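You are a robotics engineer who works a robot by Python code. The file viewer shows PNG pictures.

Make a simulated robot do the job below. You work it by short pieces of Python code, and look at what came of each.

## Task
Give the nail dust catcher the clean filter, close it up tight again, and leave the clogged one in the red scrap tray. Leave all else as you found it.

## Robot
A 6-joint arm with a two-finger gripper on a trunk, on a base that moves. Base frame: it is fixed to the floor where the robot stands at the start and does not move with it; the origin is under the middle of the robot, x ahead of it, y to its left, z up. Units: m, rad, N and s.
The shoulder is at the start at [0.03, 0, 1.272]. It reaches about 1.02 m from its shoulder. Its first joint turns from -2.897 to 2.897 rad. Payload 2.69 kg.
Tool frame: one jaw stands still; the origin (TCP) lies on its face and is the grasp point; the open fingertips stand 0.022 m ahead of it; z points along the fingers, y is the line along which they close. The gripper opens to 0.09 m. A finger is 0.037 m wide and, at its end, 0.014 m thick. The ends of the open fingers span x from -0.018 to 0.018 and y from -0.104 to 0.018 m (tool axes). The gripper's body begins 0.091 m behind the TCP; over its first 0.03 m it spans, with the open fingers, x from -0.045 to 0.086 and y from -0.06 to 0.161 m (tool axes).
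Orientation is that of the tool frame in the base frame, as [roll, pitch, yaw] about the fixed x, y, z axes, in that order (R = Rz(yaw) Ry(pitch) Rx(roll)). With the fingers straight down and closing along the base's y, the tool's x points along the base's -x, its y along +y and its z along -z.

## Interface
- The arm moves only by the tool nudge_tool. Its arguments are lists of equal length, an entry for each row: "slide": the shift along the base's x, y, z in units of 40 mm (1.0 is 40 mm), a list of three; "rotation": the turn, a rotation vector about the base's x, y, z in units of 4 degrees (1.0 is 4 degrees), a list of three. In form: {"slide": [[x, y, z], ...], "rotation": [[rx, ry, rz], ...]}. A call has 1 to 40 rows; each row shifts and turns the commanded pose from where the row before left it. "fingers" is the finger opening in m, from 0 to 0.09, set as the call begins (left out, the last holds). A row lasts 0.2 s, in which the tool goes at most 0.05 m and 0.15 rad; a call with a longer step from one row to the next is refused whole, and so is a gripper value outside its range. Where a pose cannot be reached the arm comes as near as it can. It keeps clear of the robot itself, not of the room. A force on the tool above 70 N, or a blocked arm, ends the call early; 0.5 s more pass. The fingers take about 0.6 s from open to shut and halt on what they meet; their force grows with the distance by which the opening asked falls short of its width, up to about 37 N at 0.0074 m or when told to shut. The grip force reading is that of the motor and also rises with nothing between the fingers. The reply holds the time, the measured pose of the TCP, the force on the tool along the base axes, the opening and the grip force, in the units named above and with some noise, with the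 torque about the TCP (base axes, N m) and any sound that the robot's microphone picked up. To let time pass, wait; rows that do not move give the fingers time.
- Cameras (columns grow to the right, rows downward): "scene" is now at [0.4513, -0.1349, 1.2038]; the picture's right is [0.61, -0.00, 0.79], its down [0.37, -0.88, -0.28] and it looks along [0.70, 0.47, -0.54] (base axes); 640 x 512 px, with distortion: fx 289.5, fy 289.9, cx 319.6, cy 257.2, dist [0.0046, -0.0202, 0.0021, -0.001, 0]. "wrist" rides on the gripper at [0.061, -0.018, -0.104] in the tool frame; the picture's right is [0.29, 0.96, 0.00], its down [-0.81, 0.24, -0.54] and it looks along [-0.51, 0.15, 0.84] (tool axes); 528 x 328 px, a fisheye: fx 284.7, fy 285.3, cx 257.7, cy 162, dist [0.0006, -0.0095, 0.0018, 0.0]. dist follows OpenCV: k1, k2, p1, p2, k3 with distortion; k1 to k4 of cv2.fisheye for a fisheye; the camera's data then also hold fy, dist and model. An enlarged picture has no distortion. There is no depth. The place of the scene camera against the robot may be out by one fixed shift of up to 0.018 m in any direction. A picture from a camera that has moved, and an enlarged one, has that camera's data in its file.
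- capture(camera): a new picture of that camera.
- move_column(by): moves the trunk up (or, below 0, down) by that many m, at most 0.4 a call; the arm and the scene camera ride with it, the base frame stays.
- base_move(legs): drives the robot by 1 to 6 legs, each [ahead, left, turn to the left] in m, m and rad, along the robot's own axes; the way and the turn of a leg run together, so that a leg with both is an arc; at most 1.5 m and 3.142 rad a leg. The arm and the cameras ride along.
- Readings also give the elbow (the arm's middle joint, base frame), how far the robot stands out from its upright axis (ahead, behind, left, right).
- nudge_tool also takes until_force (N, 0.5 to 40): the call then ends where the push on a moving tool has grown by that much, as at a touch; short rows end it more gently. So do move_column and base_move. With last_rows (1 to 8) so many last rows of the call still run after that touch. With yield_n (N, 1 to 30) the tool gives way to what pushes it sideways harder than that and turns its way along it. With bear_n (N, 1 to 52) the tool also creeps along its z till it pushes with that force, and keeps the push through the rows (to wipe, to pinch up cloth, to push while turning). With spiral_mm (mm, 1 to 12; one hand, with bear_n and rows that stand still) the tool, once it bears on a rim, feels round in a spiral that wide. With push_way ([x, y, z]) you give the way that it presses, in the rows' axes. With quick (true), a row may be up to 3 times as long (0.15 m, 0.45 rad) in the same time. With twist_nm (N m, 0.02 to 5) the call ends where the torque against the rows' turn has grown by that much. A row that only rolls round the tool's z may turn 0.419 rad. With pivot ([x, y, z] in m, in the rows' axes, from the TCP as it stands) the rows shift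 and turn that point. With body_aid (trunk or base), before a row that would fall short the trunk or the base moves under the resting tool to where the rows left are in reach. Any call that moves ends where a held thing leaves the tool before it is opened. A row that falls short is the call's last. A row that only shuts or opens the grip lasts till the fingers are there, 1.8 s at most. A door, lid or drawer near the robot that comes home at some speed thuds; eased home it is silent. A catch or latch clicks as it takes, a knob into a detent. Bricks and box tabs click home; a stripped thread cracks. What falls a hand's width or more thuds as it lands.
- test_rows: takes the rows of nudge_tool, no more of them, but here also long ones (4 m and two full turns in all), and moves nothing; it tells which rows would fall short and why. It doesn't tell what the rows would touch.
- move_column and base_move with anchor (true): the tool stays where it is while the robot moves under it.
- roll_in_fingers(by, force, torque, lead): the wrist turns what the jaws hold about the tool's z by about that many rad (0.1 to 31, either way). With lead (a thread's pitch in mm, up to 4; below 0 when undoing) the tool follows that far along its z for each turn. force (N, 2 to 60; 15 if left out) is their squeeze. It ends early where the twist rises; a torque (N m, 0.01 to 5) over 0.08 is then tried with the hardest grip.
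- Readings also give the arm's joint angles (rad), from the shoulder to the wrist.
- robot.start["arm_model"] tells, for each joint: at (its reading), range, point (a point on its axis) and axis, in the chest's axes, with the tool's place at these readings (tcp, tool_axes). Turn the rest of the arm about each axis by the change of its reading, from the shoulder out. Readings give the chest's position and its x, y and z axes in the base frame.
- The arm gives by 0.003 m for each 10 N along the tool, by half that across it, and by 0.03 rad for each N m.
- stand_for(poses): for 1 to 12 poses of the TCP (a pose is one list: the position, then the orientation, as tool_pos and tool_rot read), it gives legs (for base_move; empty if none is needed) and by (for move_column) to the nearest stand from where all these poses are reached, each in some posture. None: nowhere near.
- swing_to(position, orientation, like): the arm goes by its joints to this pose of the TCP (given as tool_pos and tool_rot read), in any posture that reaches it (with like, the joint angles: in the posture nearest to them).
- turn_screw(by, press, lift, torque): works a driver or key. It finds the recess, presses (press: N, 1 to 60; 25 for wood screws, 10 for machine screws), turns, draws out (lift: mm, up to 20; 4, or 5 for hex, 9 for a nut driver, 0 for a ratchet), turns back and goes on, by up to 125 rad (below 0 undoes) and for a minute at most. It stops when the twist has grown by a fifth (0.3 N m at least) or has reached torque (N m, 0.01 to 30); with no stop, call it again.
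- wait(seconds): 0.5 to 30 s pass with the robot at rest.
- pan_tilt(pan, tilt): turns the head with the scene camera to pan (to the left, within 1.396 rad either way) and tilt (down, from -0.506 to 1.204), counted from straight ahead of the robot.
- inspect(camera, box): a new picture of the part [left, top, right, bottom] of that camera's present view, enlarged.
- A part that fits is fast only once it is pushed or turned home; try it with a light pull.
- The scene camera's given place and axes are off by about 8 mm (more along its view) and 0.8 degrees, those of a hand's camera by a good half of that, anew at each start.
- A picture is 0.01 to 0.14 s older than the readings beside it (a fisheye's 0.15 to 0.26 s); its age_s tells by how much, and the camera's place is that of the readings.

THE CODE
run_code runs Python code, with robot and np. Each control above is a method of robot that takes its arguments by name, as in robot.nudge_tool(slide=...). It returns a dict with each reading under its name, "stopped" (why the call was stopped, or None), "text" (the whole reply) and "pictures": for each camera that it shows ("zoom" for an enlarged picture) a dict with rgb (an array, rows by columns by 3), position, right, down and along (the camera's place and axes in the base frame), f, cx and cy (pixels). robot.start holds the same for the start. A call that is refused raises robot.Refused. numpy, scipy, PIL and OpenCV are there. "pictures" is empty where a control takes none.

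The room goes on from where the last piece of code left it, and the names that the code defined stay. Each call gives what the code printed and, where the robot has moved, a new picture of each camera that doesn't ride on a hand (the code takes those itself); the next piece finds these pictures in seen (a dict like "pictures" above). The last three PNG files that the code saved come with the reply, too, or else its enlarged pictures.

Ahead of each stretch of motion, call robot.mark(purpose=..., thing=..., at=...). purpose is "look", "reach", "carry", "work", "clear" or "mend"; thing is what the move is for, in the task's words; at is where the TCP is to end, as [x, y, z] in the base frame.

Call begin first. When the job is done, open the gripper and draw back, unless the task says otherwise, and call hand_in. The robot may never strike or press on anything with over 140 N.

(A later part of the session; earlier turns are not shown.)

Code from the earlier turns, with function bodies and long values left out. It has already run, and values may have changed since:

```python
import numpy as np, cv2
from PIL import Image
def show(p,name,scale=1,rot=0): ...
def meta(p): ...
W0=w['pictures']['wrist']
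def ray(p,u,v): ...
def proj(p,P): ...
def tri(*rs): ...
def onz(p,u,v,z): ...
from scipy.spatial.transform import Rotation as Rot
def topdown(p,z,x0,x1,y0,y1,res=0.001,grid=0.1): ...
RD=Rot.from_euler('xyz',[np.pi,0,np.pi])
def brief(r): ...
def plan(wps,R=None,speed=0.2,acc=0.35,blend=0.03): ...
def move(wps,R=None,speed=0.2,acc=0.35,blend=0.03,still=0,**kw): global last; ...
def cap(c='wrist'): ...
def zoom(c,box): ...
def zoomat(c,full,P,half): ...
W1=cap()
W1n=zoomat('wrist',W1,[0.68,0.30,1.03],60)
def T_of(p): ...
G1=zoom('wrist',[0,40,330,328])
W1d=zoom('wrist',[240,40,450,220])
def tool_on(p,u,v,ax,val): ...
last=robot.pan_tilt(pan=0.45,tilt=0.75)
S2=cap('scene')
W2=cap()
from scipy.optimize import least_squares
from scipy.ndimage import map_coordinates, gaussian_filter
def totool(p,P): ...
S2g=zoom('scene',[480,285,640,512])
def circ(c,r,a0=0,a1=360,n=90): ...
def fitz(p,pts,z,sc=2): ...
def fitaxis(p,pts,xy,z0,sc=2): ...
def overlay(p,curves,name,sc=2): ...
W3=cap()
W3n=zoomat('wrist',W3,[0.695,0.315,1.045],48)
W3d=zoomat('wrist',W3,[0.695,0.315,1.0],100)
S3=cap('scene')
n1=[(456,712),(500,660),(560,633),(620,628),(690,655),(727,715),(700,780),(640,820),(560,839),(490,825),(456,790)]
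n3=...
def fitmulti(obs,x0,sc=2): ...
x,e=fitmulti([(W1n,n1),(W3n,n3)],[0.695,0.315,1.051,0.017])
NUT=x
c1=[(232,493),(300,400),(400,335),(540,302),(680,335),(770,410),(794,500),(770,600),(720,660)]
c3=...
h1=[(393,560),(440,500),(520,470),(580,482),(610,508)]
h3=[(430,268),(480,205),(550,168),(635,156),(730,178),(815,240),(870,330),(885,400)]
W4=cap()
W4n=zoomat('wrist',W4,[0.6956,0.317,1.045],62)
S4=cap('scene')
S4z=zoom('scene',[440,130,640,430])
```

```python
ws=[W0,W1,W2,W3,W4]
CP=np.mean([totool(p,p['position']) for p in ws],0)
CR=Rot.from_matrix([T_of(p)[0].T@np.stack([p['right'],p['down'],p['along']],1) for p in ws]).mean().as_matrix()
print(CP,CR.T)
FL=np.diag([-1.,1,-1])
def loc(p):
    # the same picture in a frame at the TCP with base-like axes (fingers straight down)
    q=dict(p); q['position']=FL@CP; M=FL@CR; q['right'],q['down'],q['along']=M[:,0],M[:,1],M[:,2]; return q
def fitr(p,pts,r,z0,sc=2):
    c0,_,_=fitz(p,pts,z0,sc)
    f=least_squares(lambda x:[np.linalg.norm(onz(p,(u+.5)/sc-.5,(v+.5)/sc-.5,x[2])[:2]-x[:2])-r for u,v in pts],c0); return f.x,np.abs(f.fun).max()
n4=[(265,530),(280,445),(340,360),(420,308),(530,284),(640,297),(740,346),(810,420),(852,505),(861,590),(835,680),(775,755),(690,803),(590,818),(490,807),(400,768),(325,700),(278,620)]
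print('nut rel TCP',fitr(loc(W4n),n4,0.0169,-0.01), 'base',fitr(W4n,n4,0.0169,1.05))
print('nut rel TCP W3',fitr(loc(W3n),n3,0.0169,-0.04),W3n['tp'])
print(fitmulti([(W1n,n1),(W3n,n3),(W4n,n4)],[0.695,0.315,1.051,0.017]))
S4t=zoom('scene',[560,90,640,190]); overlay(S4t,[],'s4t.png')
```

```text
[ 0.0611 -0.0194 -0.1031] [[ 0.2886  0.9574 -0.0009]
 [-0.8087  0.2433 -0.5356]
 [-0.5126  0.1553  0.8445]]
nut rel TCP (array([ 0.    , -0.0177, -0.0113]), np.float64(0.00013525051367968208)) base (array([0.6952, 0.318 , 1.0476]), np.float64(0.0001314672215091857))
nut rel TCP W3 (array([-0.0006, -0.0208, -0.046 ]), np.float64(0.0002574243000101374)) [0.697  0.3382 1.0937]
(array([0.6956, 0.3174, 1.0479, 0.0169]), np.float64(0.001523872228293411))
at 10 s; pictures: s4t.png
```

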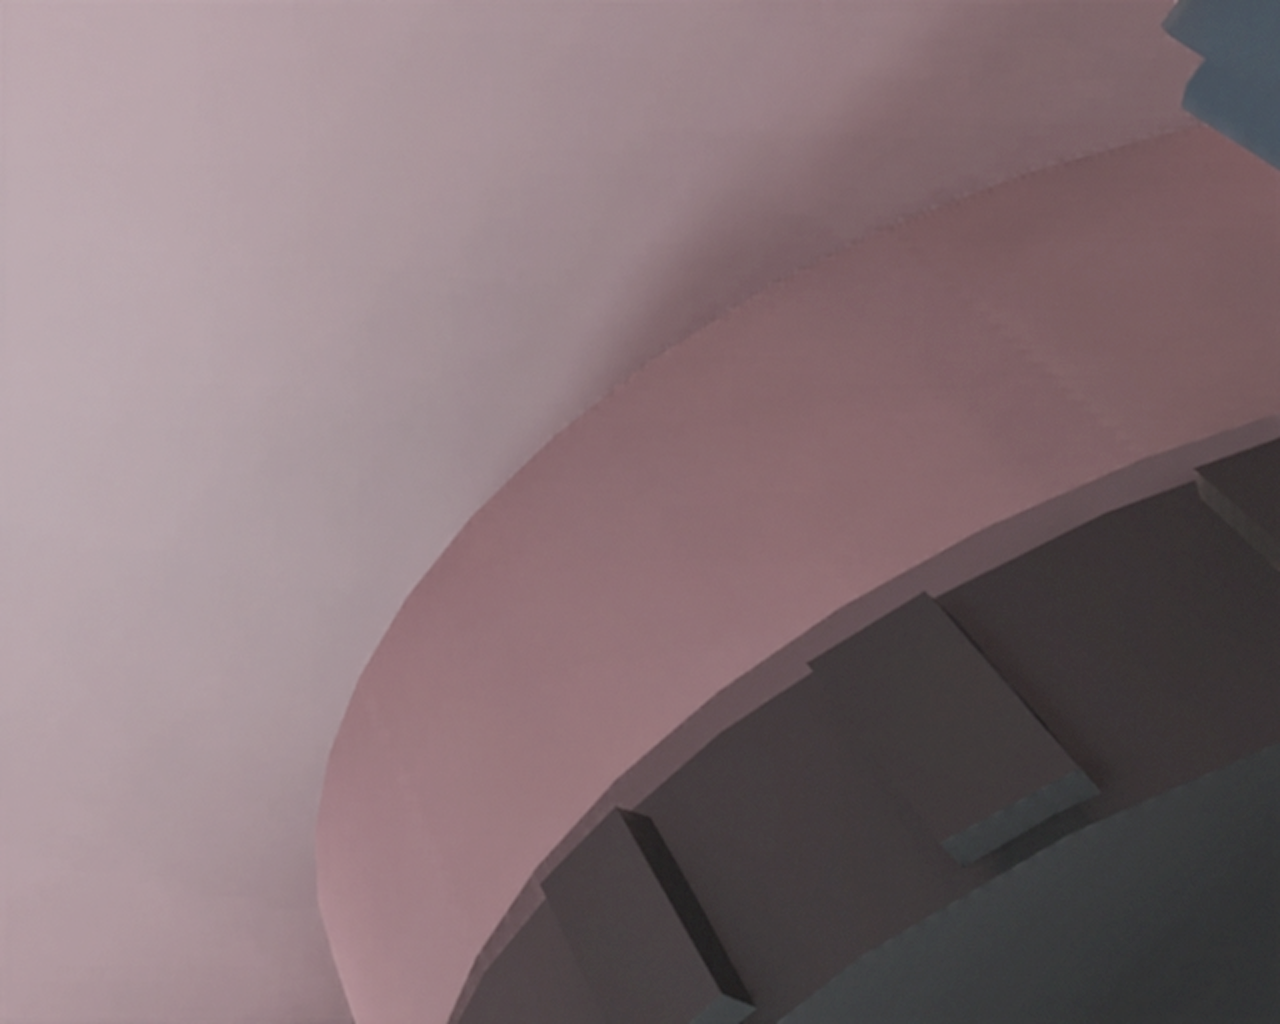

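```python
Nl=fitr(loc(W4n),n4,0.0169,-0.01)[0]
SP=np.mean([totool(p,p['position']) for p in (S2,S3,S4)],0)
SR=Rot.from_matrix([T_of(p)[0].T@np.stack([p['right'],p['down'],p['along']],1) for p in (S2,S3,S4)]).mean().as_matrix()
def locs(p,d=None):
    d=SD if d is None else d
    q=dict(p); q['position']=FL@SP+d[:3]; M=Rot.from_rotvec(d[3:]).as_matrix()@FL@SR; q['right'],q['down'],q['along']=M[:,0],M[:,1],M[:,2]; return q
sn=[(1275,62),(1180,72),(1060,107),(915,187),(830,280),(788,375),(830,475),(920,518),(1040,546),(1160,554),(1270,545)]
sh=[(1069,358),(1110,310),(1180,283),(1250,279),(1150,403),(1230,392),(1095,391)]
sc_=[(468,5),(445,70),(433,150),(440,235),(490,318),(570,382),(670,428),(790,452)]
hf=[(1190,128),(950,200),(700,325),(500,485),(380,640),(317,840)]
def res(d):
    o=[]
    for p,pts,dz,r in ((S4z,sn,0,0.0169),(S4z,sh,0,0.00418),(S4z,sc_,-0.0382,0.0394),(S4t,hf,-0.0351,0.0159)):
        q=locs(p,d); o+=[np.linalg.norm(onz(q,u/2-.25,v/2-.25,Nl[2]+dz)[:2]-Nl[:2])-r for u,v in pts]
    return np.r_[np.array(o)/0.0002,d[:3]/0.015,d[3:]/0.014]
f=least_squares(res,np.zeros(6)); SD=f.x; print(SD,np.abs(f.fun).max())
print('pad tip corner',tri(ray(locs(S4t),1183/2,105/2),ray(loc(W4n),947/2,331/2)))
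print('finger tip corner',tri(ray(locs(S4t),1163/2,25/2),ray(loc(W4n),973/2,318/2)))
print('moving pad top near/far',tri(ray(locs(S2g),512/2,565/2),ray(loc(G1),612/2,345/2)),tri(ray(locs(S2g),1181/2,855/2),ray(loc(G1),607/2,474/2)))
print('nut top',Nl)
```

```text
[-0.0028 -0.0121 -0.0092  0.0008 -0.0031 -0.0006] 2.4930727168372133
pad tip corner (array([-0.0147,  0.0009, -0.0256]), [9.216621834359901e-06, 9.216621834356266e-06])
finger tip corner (array([-0.0158,  0.0022, -0.0259]), [3.5534996193343734e-05, 3.553499619332849e-05])
moving pad top near/far (array([-0.0142, -0.0511,  0.0217]), [2.5527221128598584e-05, 2.5527221128593092e-05]) (array([ 0.0116, -0.0509,  0.0224]), [3.9907206486876306e-05, 3.9907206486877777e-05])
nut top [ 0.     -0.0177 -0.0113]
at 10 s; pictures: none, as the robot has not moved
```

```python
def nudge(d,n=2,still=0,rot=(0,0,0),**kw):
    global last
    sl=[(np.array(d)/0.04/n).tolist()]*n+[[0,0,0]]*still
    ro=[(np.array(rot)/np.radians(4)/n).tolist()]*n+[[0,0,0]]*still
    last=robot.nudge_tool(slide=sl,rotation=ro,**kw); brief(last); return last
robot.mark(purpose='work',thing='nut of the nail dust catcher',at=[0.6956,0.335,1.062])
nudge([0,-0.0008,0.002],n=2,still=2,fingers=0.031)
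PN0=np.array(last['tool_pos'])
W5=cap(); BOXN=[165,110,295,240]; W5n=zoom('wrist',BOXN); overlay(W5n,[],'w5n.png')
last=robot.roll_in_fingers(by=-6.28,force=20,torque=0.7,lead=-1.5); brief(last)
W6=cap(); show(W6,'w6.png',2); W6n=zoom('wrist',BOXN); overlay(W6n,[],'w6n.png')
```

```text
t 11.1 pos [0.693, 0.3329, 1.0609] rot [-3.14, 0.005, -3.142] F [0.0, -2.8, -1.6] T [0.04, -0.01, 0.03] w 0.0318 gf 3.3 stopped None
   > mean force: [-0.09, -1.48, -2.46]
   > joints allow a turn about the tool's z of: [2.443, -3.491]
t 25.0 pos [0.6922, 0.3321, 1.061] rot [3.139, -0.001, 2.963] F [-0.2, 0.0, 0.8] T [0.03, -0.03, 0.01] w 0.0 gf 28.5 stopped the grip shut on nothing
   > mean force: [-0.1, 0.02, -0.12]
   > fingers rolled: -2.967
   > strokes: 2
   > stopped: the grip shut on nothing
at 25 s; pictures: scene, w5n.png, w6.png, w6n.png
```

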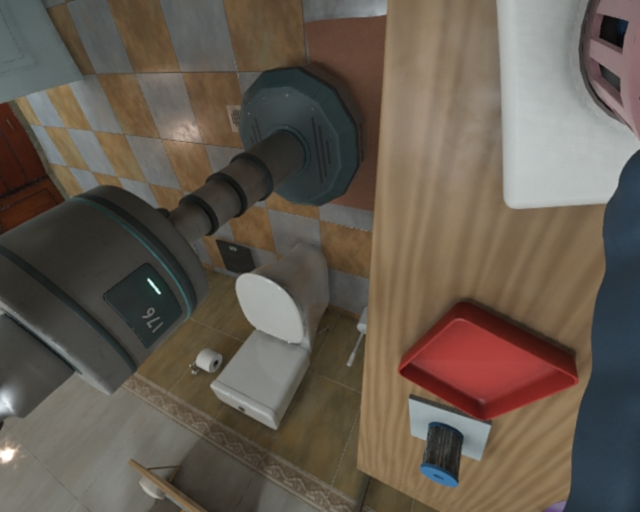

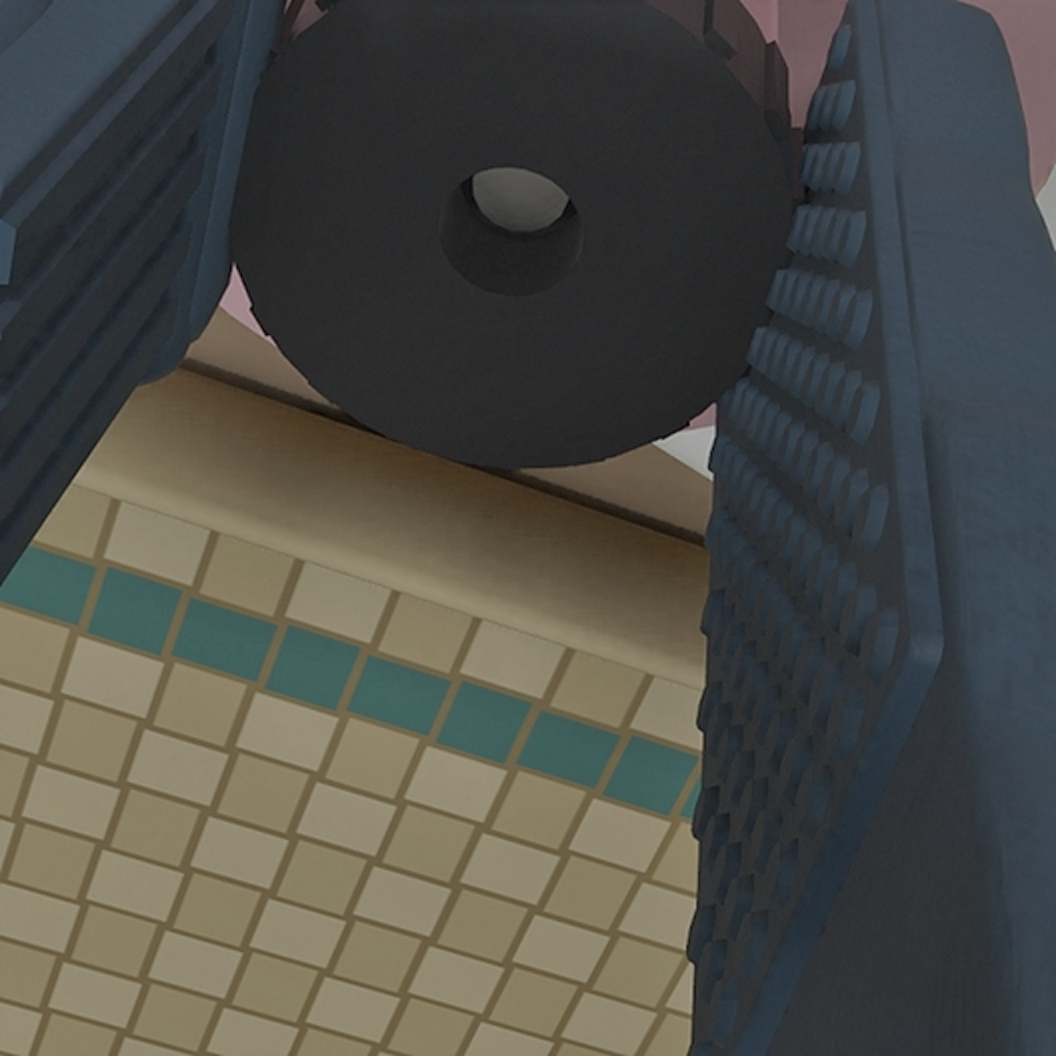

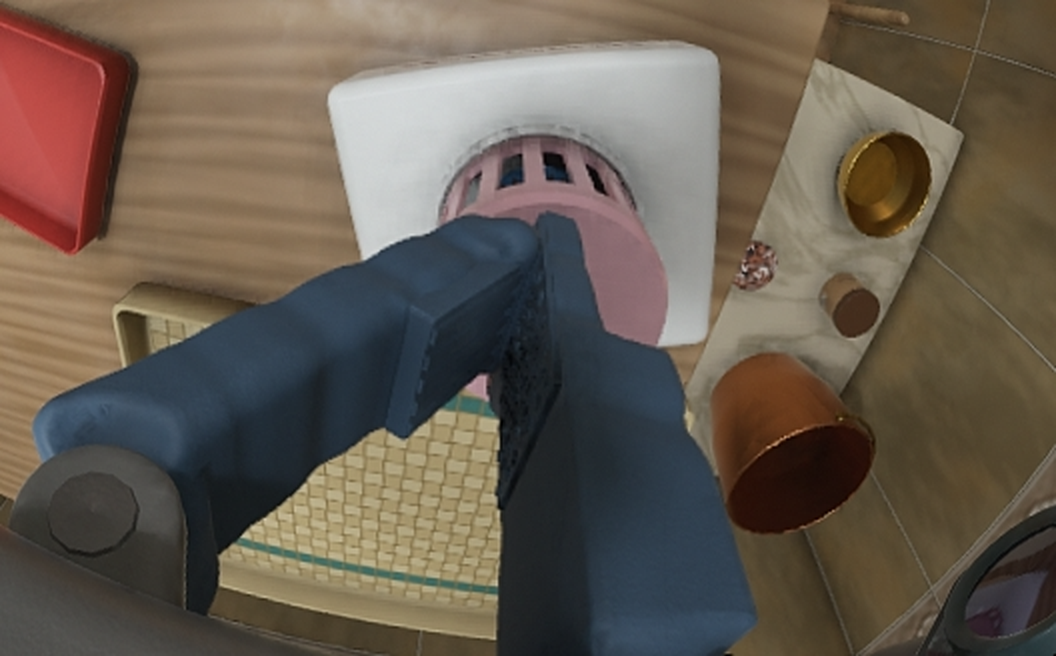

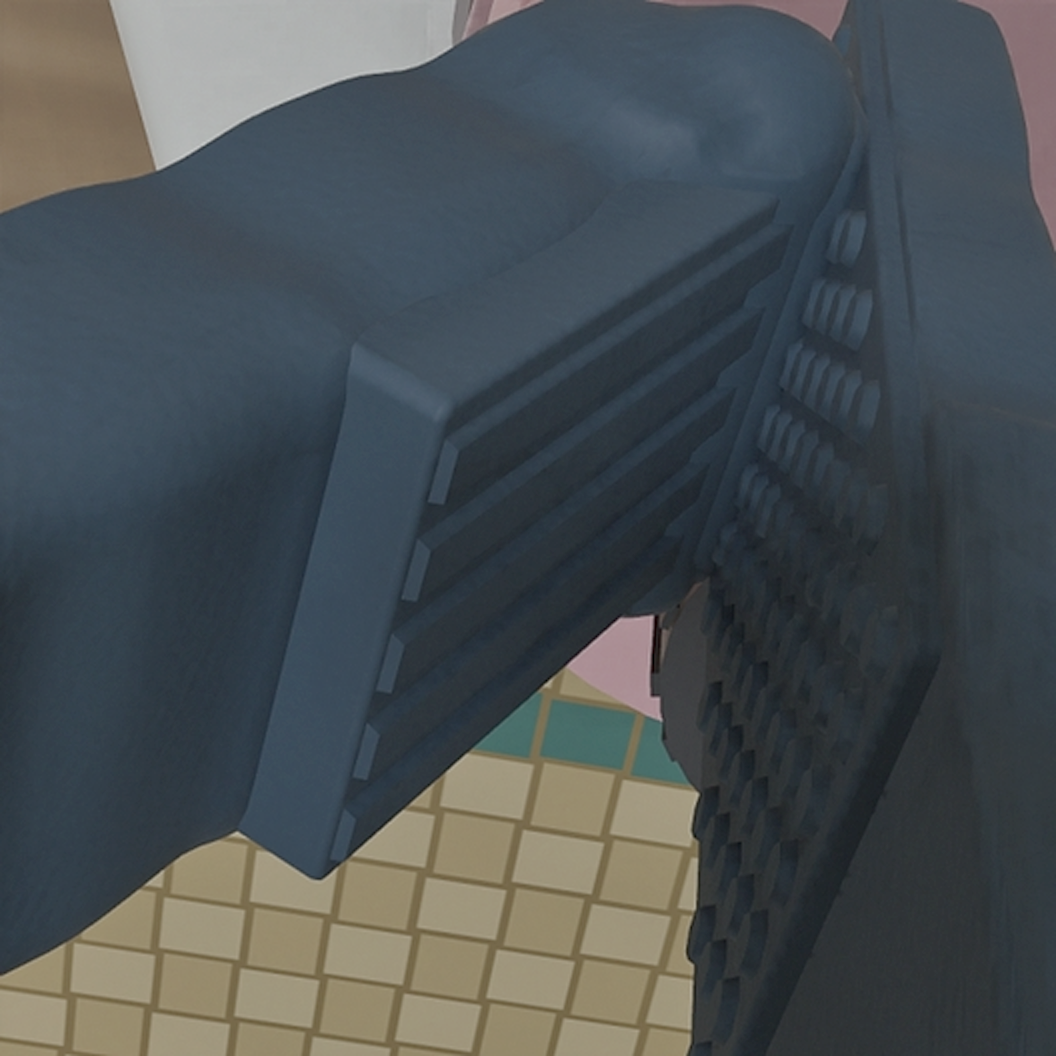

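```python
print(last['text'])
W6d=zoom('wrist',[150,5,380,235]); S6=cap('scene'); S6z=zoom('scene',[470,0,640,220])
overlay(W6d,[],'w6d.png'); overlay(W1d,[],'w1d.png'); overlay(S6z,[],'s6z.png')
ZB=0.937
print('before',[onz(W1,u/2,v/2,ZB) for u,v in ((637,120),(810,275),(502,290))],[onz(W3,u/2,v/2,ZB) for u,v in ((700,112),)])
print('after',[onz(W6,u/2,v/2,ZB) for u,v in ((328,93),(720,50),(708,342))])
```

```text
t: 25.0
tool_pos: [0.6922, 0.3321, 1.061]
tool_rot: [3.139, -0.001, 2.963]
wrist_force: [-0.2, 0.0, 0.8]
mean force: [-0.1, 0.02, -0.12]
ft_torque: [0.03, -0.03, 0.01]
width: 0.0
gripper_force: 28.5
joint angles: [-0.464, 1.093, 0.0, 0.908, 0.003, 1.134, 0.641]
elbow: [0.3656, 0.1698, 1.4246]
trunk travel left (down, up): [-0.341, 0.199]
robot x, y, heading: [-0.0, 0.0015, 0.0]
stands out: [0.749, 0.27, 0.442, 0.27]
chest position: [0.005, 0.0016, 1.2721]
chest axes: [[1.0, 0.0, -0.004], [0.0, 1.0, -0.0018], [0.004, 0.0018, 1.0]]
head pan, tilt: [0.449, 0.749]
fingers rolled: -2.967
strokes: 2
stopped: the grip shut on nothing
before [array([0.5996, 0.2561, 0.937 ]), array([0.6531, 0.412 , 0.937 ]), array([0.7275, 0.2142, 0.937 ])] [array([0.6554, 0.415 , 0.937 ])]
after [array([0.6711, 0.2534, 0.937 ]), array([0.6346, 0.4082, 0.937 ]), array([0.7728, 0.4392, 0.937 ])]
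at 25 s; pictures: w6d.png, w1d.png, s6z.png
```

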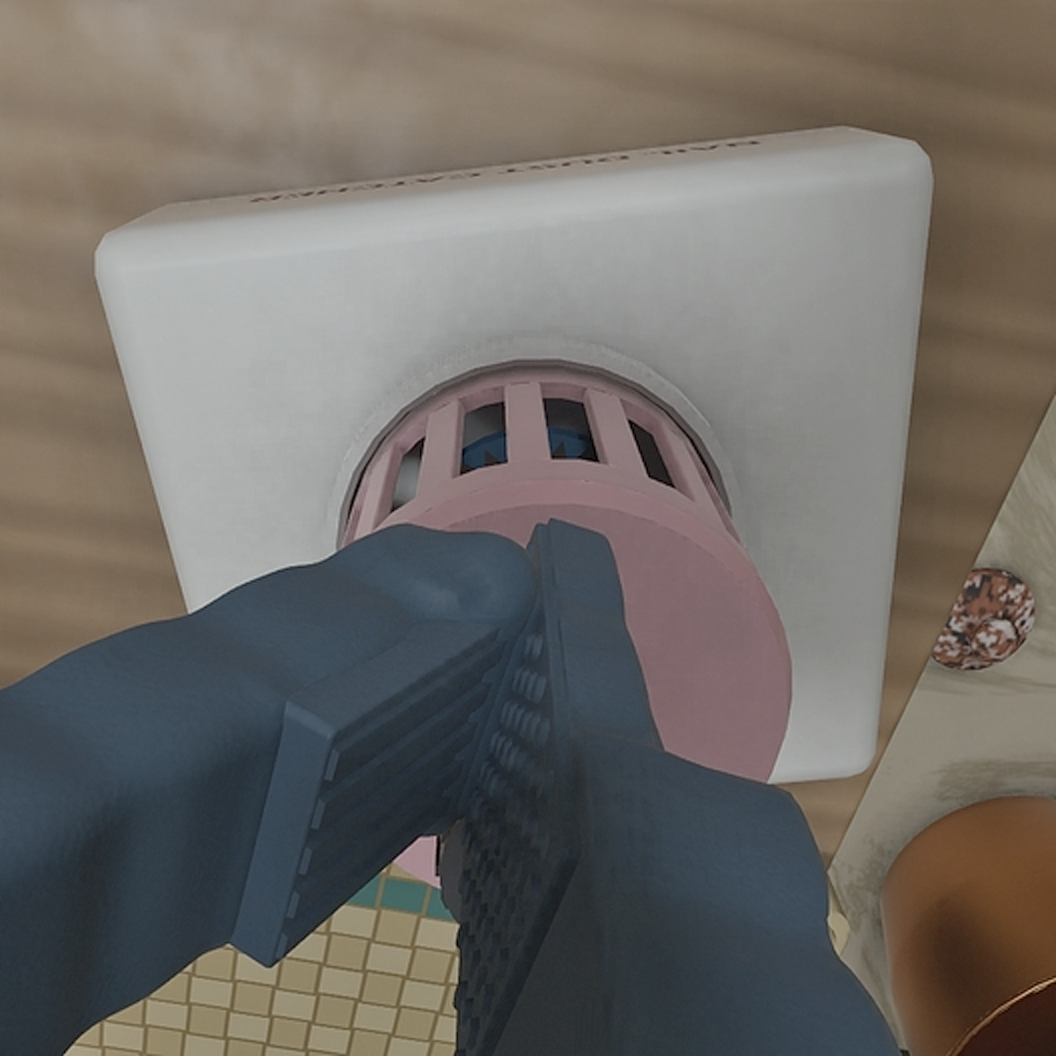

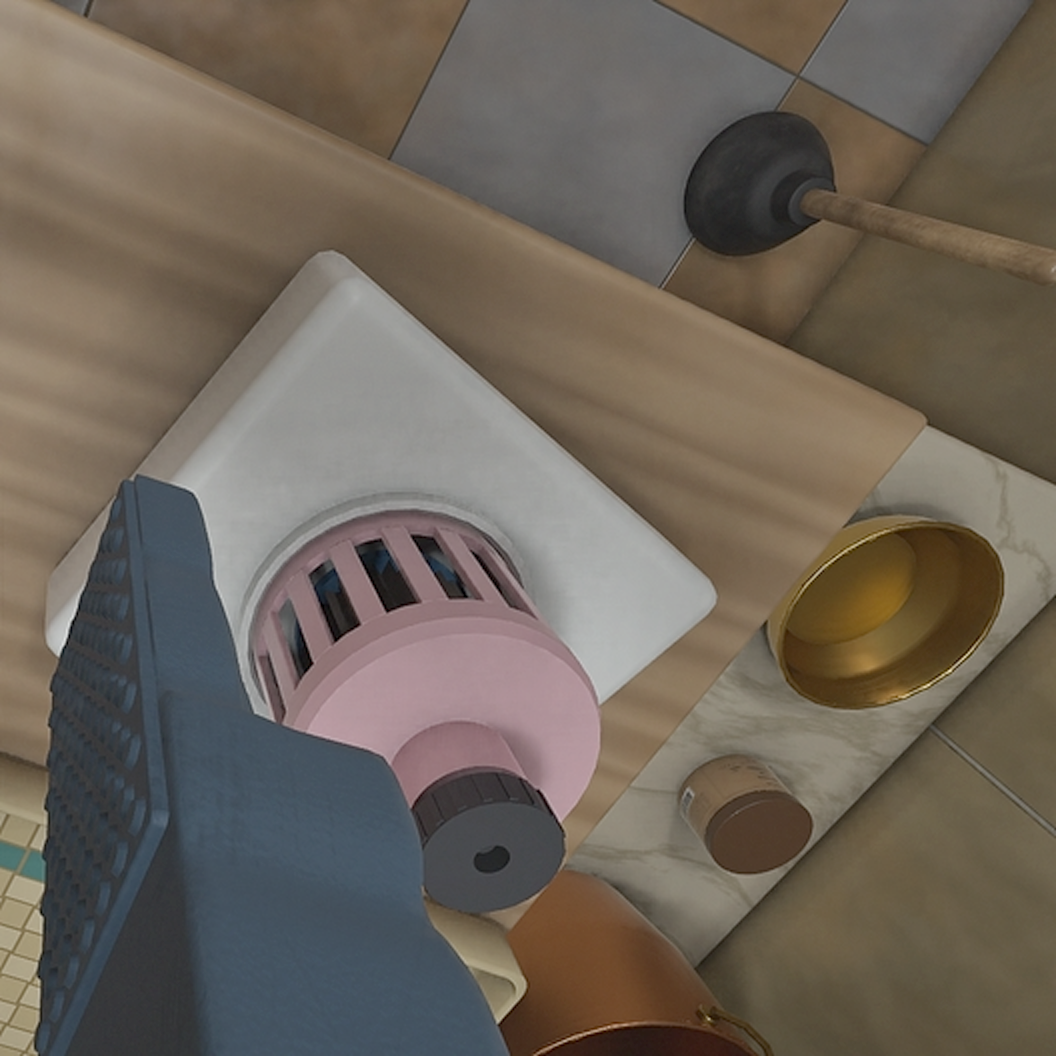

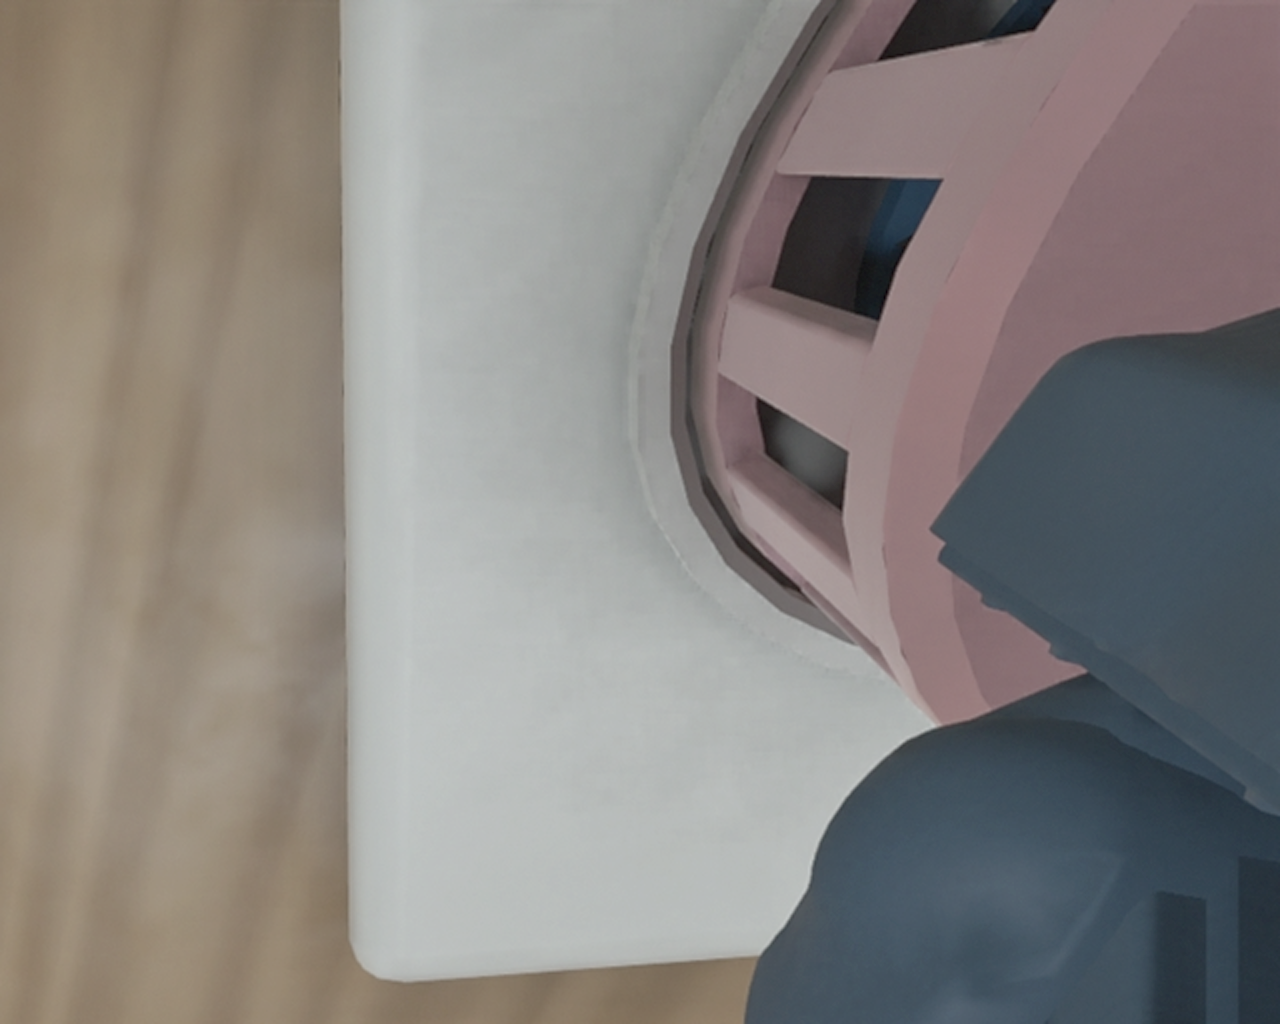

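```python
c6=[(447,532),(510,507),(570,504),(640,522),(710,562),(760,618),(789,685),(790,735),(771,782)]
x,r,e=fitz(W6d,c6,1.0097); print('cage top',x,r,e, fitr(W6d,c6,0.0394,1.01))
print('local',fitr(loc(W6d),c6,0.0394,-0.05))
r6=[(340,530),(365,455),(430,393),(520,360),(610,370),(690,430),(728,505)]
r3=[(432,293),(495,243),(555,223),(620,222),(720,258),(790,330),(820,420)]
print('ring inner',fitz(W6d,r6,0.941),fitz(W3d,r3,0.941))
print('mosaic corner',onz(W1,318/2,318/2,0.905),onz(W3,100/2,213/2,0.905),onz(W6,115/2,310/2,0.905))
Image.fromarray(np.hstack([topdown(W3,0.88,0.55,1.1,0.0,0.5),topdown(W6,0.88,0.55,1.1,0.0,0.5)])).save('t1.png')
def edge_ang(p,a,b,z=0.935):
    d=onz(p,b[0]/2,b[1]/2,z)-onz(p,a[0]/2,a[1]/2,z); return np.degrees(np.arctan2(d[1],d[0]))
print('before',edge_ang(W1d,(400,305),(690,565)),edge_ang(W3d,(315,5),(100,460))+90,'after',edge_ang(W6d,(100,290),(185,600))+90,edge_ang(W6d,(931,210),(880,730))+90)
n5=[(233,200),(250,100),(290,35),(690,35),(755,110),(788,200),(775,320),(715,402),(620,455),(520,468),(420,447),(320,395),(255,310)]
print('nut in grip',fitr(loc(W5n),n5,0.0169,-0.01))
```

```text
cage top [0.726  0.3449 1.0097] 0.0405813058801364 0.000657904118529215 (array([0.723 , 0.3442, 1.0145]), np.float64(0.0006759974447862818))
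local (array([ 0.0279,  0.0168, -0.0474]), np.float64(0.0006592402975402409))
ring inner (array([0.7233, 0.3457, 0.941 ]), np.float64(0.0427042054523729), np.float64(0.00037746652212235915)) (array([0.6954, 0.3178, 0.941 ]), np.float64(0.043644569651510014), np.float64(0.00036713442342145575))
mosaic corner [0.8065 0.0924 0.905 ] [0.8079 0.0852 0.905 ] [0.811  0.0891 0.905 ]
before 69.40024585117412 69.9927267586869 after 102.22781317718648 102.79617366797807
nut in grip (array([ 0.0017, -0.016 , -0.014 ]), np.float64(0.0004278865287613738))
at 25 s; pictures: t1.png
```

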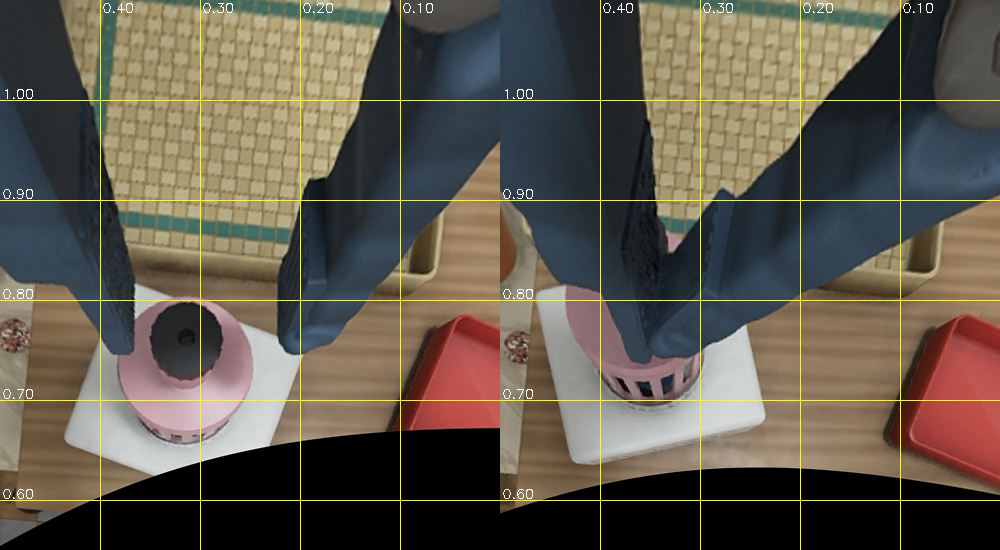

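```python
def RZ(a): return Rot.from_rotvec([0,0,a])*RD
def ydir(a): return np.array([-np.sin(a),np.cos(a),0])
def yaw_now(): return (last['tool_rot'][2]-np.pi+np.pi)%(2*np.pi)-np.pi
def run(sl,ro,**kw):
    global last
    last=robot.nudge_tool(slide=np.array(sl).tolist(),rotation=np.array(ro).tolist(),**kw); brief(last); return last
C1=np.array([0.724,0.345,0]); a=0.57
tgt=C1+0.022*ydir(a)+[0,0,1.084]
p=np.array(last['tool_pos'])
sl,ro=plan([p+[-0.003,0,0.026],tgt],R=RZ(a),speed=0.06,blend=0.008)
tot=ro.sum(0); zc=np.cumsum(sl[:,2])*0.04
wgt=np.r_[0,(zc>0.019)[:-1]].astype(float); wgt[-1]*=0.6; wgt[np.argmax(wgt>0)]*=0.6
ro=np.outer(wgt/wgt.sum(),tot); print(len(sl),np.abs(ro).max()*np.radians(4))
tr=robot.test_rows(slide=sl.tolist(),rotation=ro.tolist())['text']; print(tr)
if tr.startswith('every') and np.abs(ro).max()*np.radians(4)<0.15:
    robot.mark(purpose='mend',thing='nail dust catcher',at=(C1+0.017*ydir(a)+[0,0,1.06]).tolist())
    run(sl,ro,fingers=0.048)
    W7=cap(); show(W7,'w7.png',2); BOXN=[160,65,295,200]; W7n=zoom('wrist',BOXN); overlay(W7n,[],'w7n.png'); W7d=zoom('wrist',[110,0,380,230]); overlay(W7d,[],'w7d.png')
```

```text
11 0.12074088048785947
every row is in reach
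t 28.3 pos [0.7121, 0.3642, 1.0868] rot [-3.138, 0.004, -2.572] F [-0.5, -0.5, -0.2] T [-0.03, 0.01, 0.03] w 0.0473 gf 0.0 stopped None
   > joints allow a turn about the tool's z of: [2.967, -2.793]
at 28 s; pictures: scene, w7.png, w7n.png, w7d.png
```

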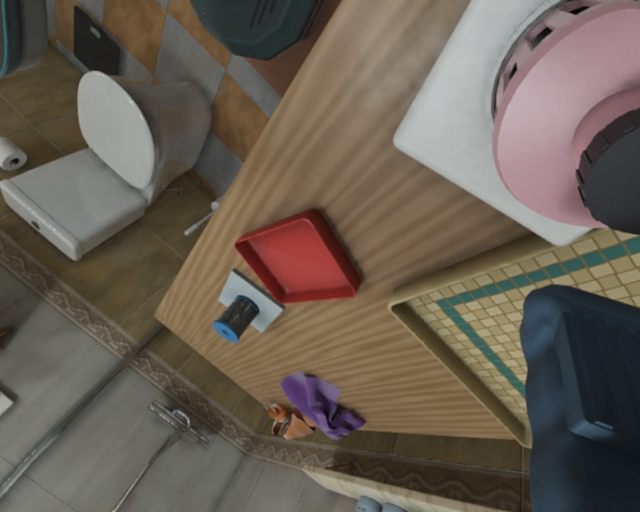

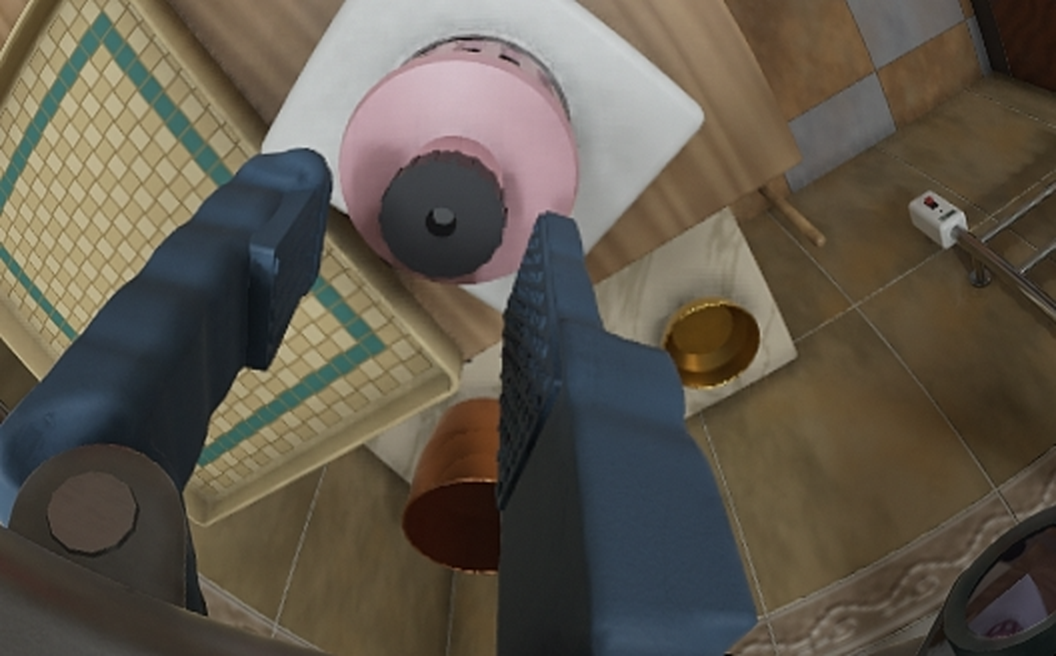

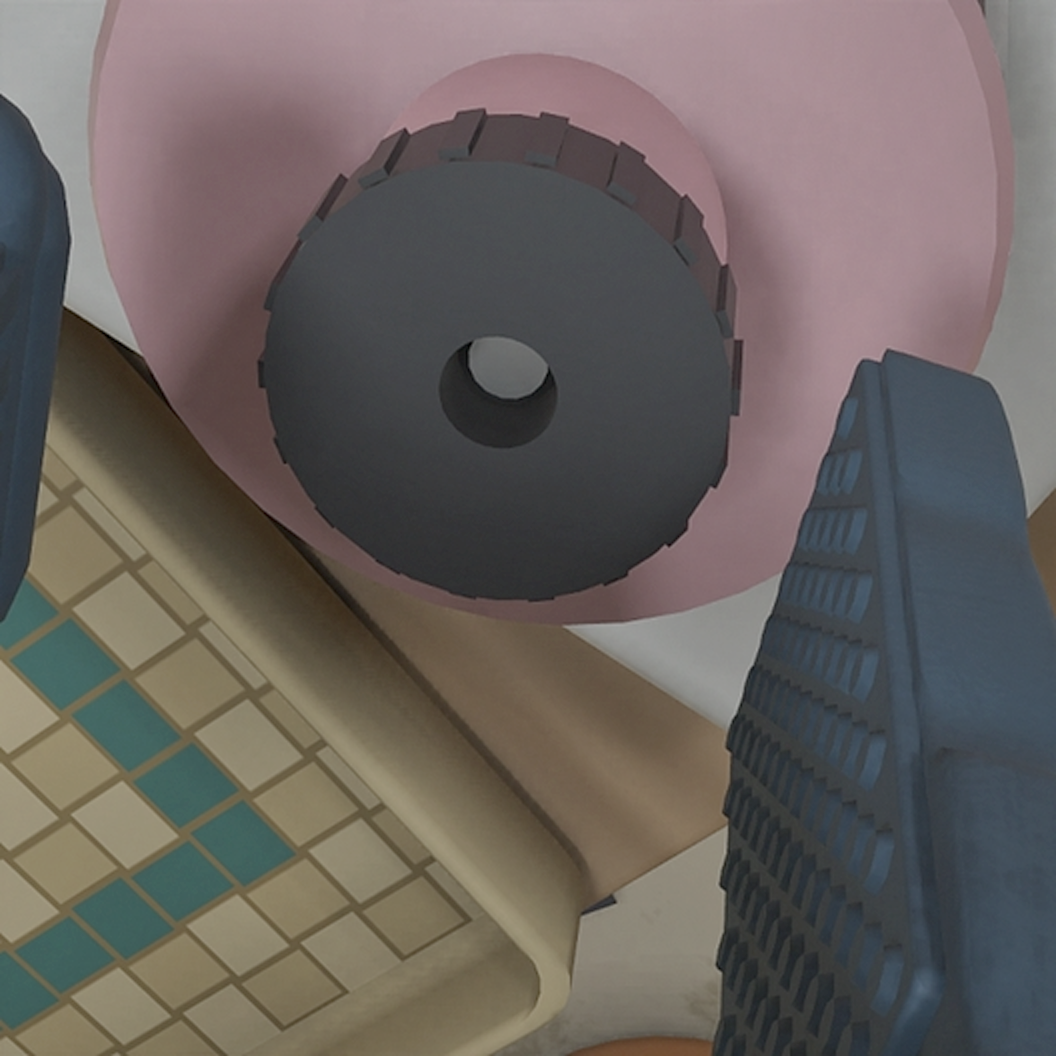

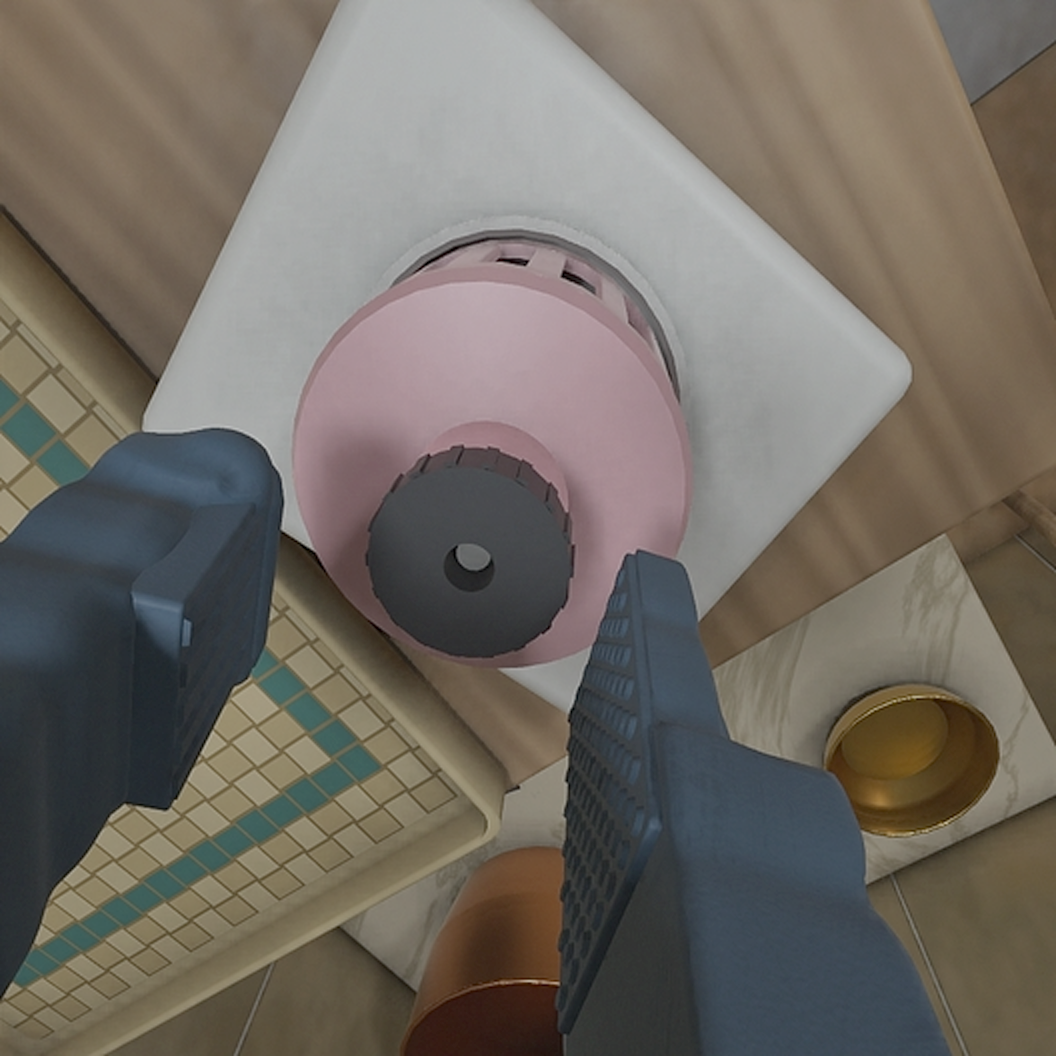

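```python
def onz_many(p,uv,z):
    x=(uv[:,0]-p['cx'])/p['f']; y=(uv[:,1]-p['cy'])/p['f']
    d=np.outer(x,p['right'])+np.outer(y,p['down'])+np.array(p['along'])
    o=np.array(p['position']); return o+d*((z-o[2])/d[:,2])[:,None]
def edges(p,c,r,win,arcs=((0,360),),n=120):
    im=gaussian_filter(np.log(p['rgb'].astype(float)+8),(0.8,0.8,0))
    C=np.vstack([circ(c,r,a0,a1,max(6,int(n*(a1-a0)/360))) for a0,a1 in arcs]); C2=np.array(c)+(C-np.array(c))*1.01
    u=proj(p,C); nr=proj(p,C2)-u; nr/=np.linalg.norm(nr,axis=1)[:,None]
    ts=np.arange(-win,win+.01,0.25); S=u[:,None]+nr[:,None]*ts[None,:,None]
    H,W=im.shape[:2]; ok=(S[...,0].min(1)>1)&(S[...,0].max(1)<W-2)&(S[...,1].min(1)>1)&(S[...,1].max(1)<H-2)
    V=np.stack([map_coordinates(im[...,k],[S[...,1],S[...,0]],order=3,mode='nearest') for k in range(3)],-1)
    Gm=np.linalg.norm(np.gradient(V,axis=1),axis=-1)*np.exp(-0.5*(ts/win/0.8)**2)
    k=Gm.argmax(1); return S[np.arange(len(S)),k][ok]
def autofit(p,c,r,free='xyz',wins=(8,4,2.5,2),arcs=((0,360),)):
    x=np.r_[c,r].astype(float); idx=['xyzr'.index(k) for k in free]
    for wn in wins:
        E=edges(p,x[:3],x[3],wn,arcs)
        def res(v):
            y=x.copy(); y[idx]=v; return (np.linalg.norm(onz_many(p,E,y[2])[:,:2]-y[:2],axis=1)-y[3])*1000
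        f=least_squares(res,x[idx],loss='cauchy',f_scale=0.08,x_scale=0.001); x[idx]=f.x
    return x,float(np.mean(np.abs(f.fun)<0.15))
RN=0.0169
n7=[(267,370),(285,275),(340,208),(410,170),(490,160),(580,181),(655,230),(708,302),(731,390),(700,505),(640,565),(570,594),(500,599),(420,582),(340,533),(290,465)]
N7=fitr(loc(W7n),n7,RN,-0.04)[0]; print(N7)
for p,c in ((W7n,N7),(W3n,[-0.0006,-0.0208,-0.046]),(W4n,[0,-0.0177,-0.0113]),(W5n,[0.0017,-0.016,-0.014])):
    q=loc(p); x,ql=autofit(q,c,RN,wins=(3,2,2)); 
    h,qh=autofit(q,x[:3],0.00418,'xyr',wins=(4,2,2))
    st,qs=autofit(q,[h[0],h[1],x[2]-0.007],0.003,'zr',wins=(3,2,2),arcs=((-100,100),))
    hb,qb=autofit(q,[x[0],x[1],x[2]-0.035],0.0159,'z',wins=(6,3,2),arcs=((125,235),))
    print('nut',x,ql,'hole',h,qh,'stud depth %.5f r %.4f'%(x[2]-st[2],st[3]),qs,'hub foot %.5f'%(x[2]-hb[2]),qb)
```

```text
[-0.     -0.0216 -0.0386]
nut [-0.0001 -0.0217 -0.0385  0.0169] 0.9 hole [-0.0001 -0.0217 -0.0385  0.0043] 0.9916666666666667 stud depth 0.00634 r 0.0030 1.0 hub foot 0.03437 0.9722222222222222
nut [-0.0004 -0.021  -0.0463  0.0169] 0.875 hole [-0.0005 -0.021  -0.0463  0.0043] 0.975 stud depth 0.00590 r 0.0030 1.0 hub foot 0.03502 1.0
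nut [ 0.0002 -0.0178 -0.0117  0.0169] 0.9 hole [ 0.0002 -0.0178 -0.0117  0.0043] 0.9833333333333333 stud depth 0.00579 r 0.0030 1.0 hub foot 0.03502 0.9722222222222222
numpy/_core/fromnumeric.py:3860: RuntimeWarning: Mean of empty slice.
  return _methods._mean(a, axis=axis, dtype=dtype,
numpy/_core/_methods.py:144: RuntimeWarning: invalid value encountered in scalar divide
  ret = ret.dtype.type(ret / rcount)
nut [ 0.0015 -0.016  -0.0136  0.0169] 0.8787878787878788 hole [ 0.0014 -0.0161 -0.0136  0.0043] 0.9333333333333333 stud depth 0.00589 r 0.0030 0.9696969696969697 hub foot 0.03500 nan
at 28 s; pictures: none, as the robot has not moved
```

```python
def l2b(d): return Rot.from_rotvec([0,0,yaw_now()]).apply(d)
BOXG=[165,85,295,215]
def nutloc(guess=(0,-0.0165,-0.013),name='n.png'):
    global Zn
    Zn=zoom('wrist',BOXG); q=loc(Zn)
    best=None
    for dx in (0,-0.003,0.003):
        for dy in (0,-0.003,0.003):
            h,qh=autofit(q,np.array(guess)+[dx,dy,0],0.00428,'xy',wins=(16,8,4,2))
            if best is None or qh>best[1]: best=(h,qh)
            if qh>0.9: break
        if best[1]>0.9: break
    x,ql=autofit(q,best[0][:3],RN,wins=(6,4,3,2,2))
    h,qh=autofit(q,x[:3],0.00428,'xyr',wins=(3,2))
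    if name: overlay(q,[circ(x[:3],RN),circ(h[:3],h[3],n=30)],name)
    R,t=T_of(Zn); print('nut local',x[:3],'q %.2f %.2f'%(ql,qh),'base',t+R@FL@x[:3]); return x[:3]
p=np.array(last['tool_pos'])
move([p+l2b([0,-0.002,-0.016]),p+l2b([0,-0.0047,-0.026])],speed=0.05,blend=0.01)
N=nutloc()
if abs(N[0])<0.003 and abs(N[1]+0.017)<0.003 and abs(N[2]+0.0125)<0.003:
    nudge(l2b([0,min(0,N[1]+0.0168),0]),n=1,still=3,fingers=0.02)
    N=nutloc(name='n1.png')
    nudge([0,0,0.004],n=3,still=3)
    N=nutloc(name='n2.png')
    W8=cap(); show(W8,'w8.png',2)
```

```text
t 29.5 pos [0.7138, 0.3592, 1.0589] rot [-3.138, 0.002, -2.572] F [-0.2, 0.2, 0.1] T [0.02, 0.01, -0.01] w 0.0473 gf 0.0 stopped None
   > joints allow a turn about the tool's z of: [2.967, -2.793]
nut local [ 0.0021 -0.0192 -0.0139] q 0.97 1.00 base [0.726  0.3442 1.0451]
t 30.6 pos [0.714, 0.3565, 1.06] rot [3.14, -0.001, -2.57] F [-0.8, -1.5, 0.4] T [0.11, 0.01, 0.02] w 0.0305 gf 36.7 stopped None
   > mean force: [0.09, -0.57, 0.72]
   > joints allow a turn about the tool's z of: [2.967, -2.793]
nut local [-0.0035 -0.0162 -0.0124] q 0.78 0.79 base [0.7198 0.341  1.0476]
t 31.8 pos [0.714, 0.3565, 1.0601] rot [3.138, -0.003, -2.573] F [-0.7, -2.9, -7.6] T [0.21, 0.05, 0.02] w 0.0305 gf 36.7 stopped None
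   > mean force: [-1.46, -2.46, -7.87]
   > joints allow a turn about the tool's z of: [2.967, -2.793]
nut local [ 0.0025 -0.0154 -0.0118] q 0.93 0.99 base [0.7243 0.3449 1.0483]
at 32 s; pictures: scene, n1.png, n2.png, w8.png
```

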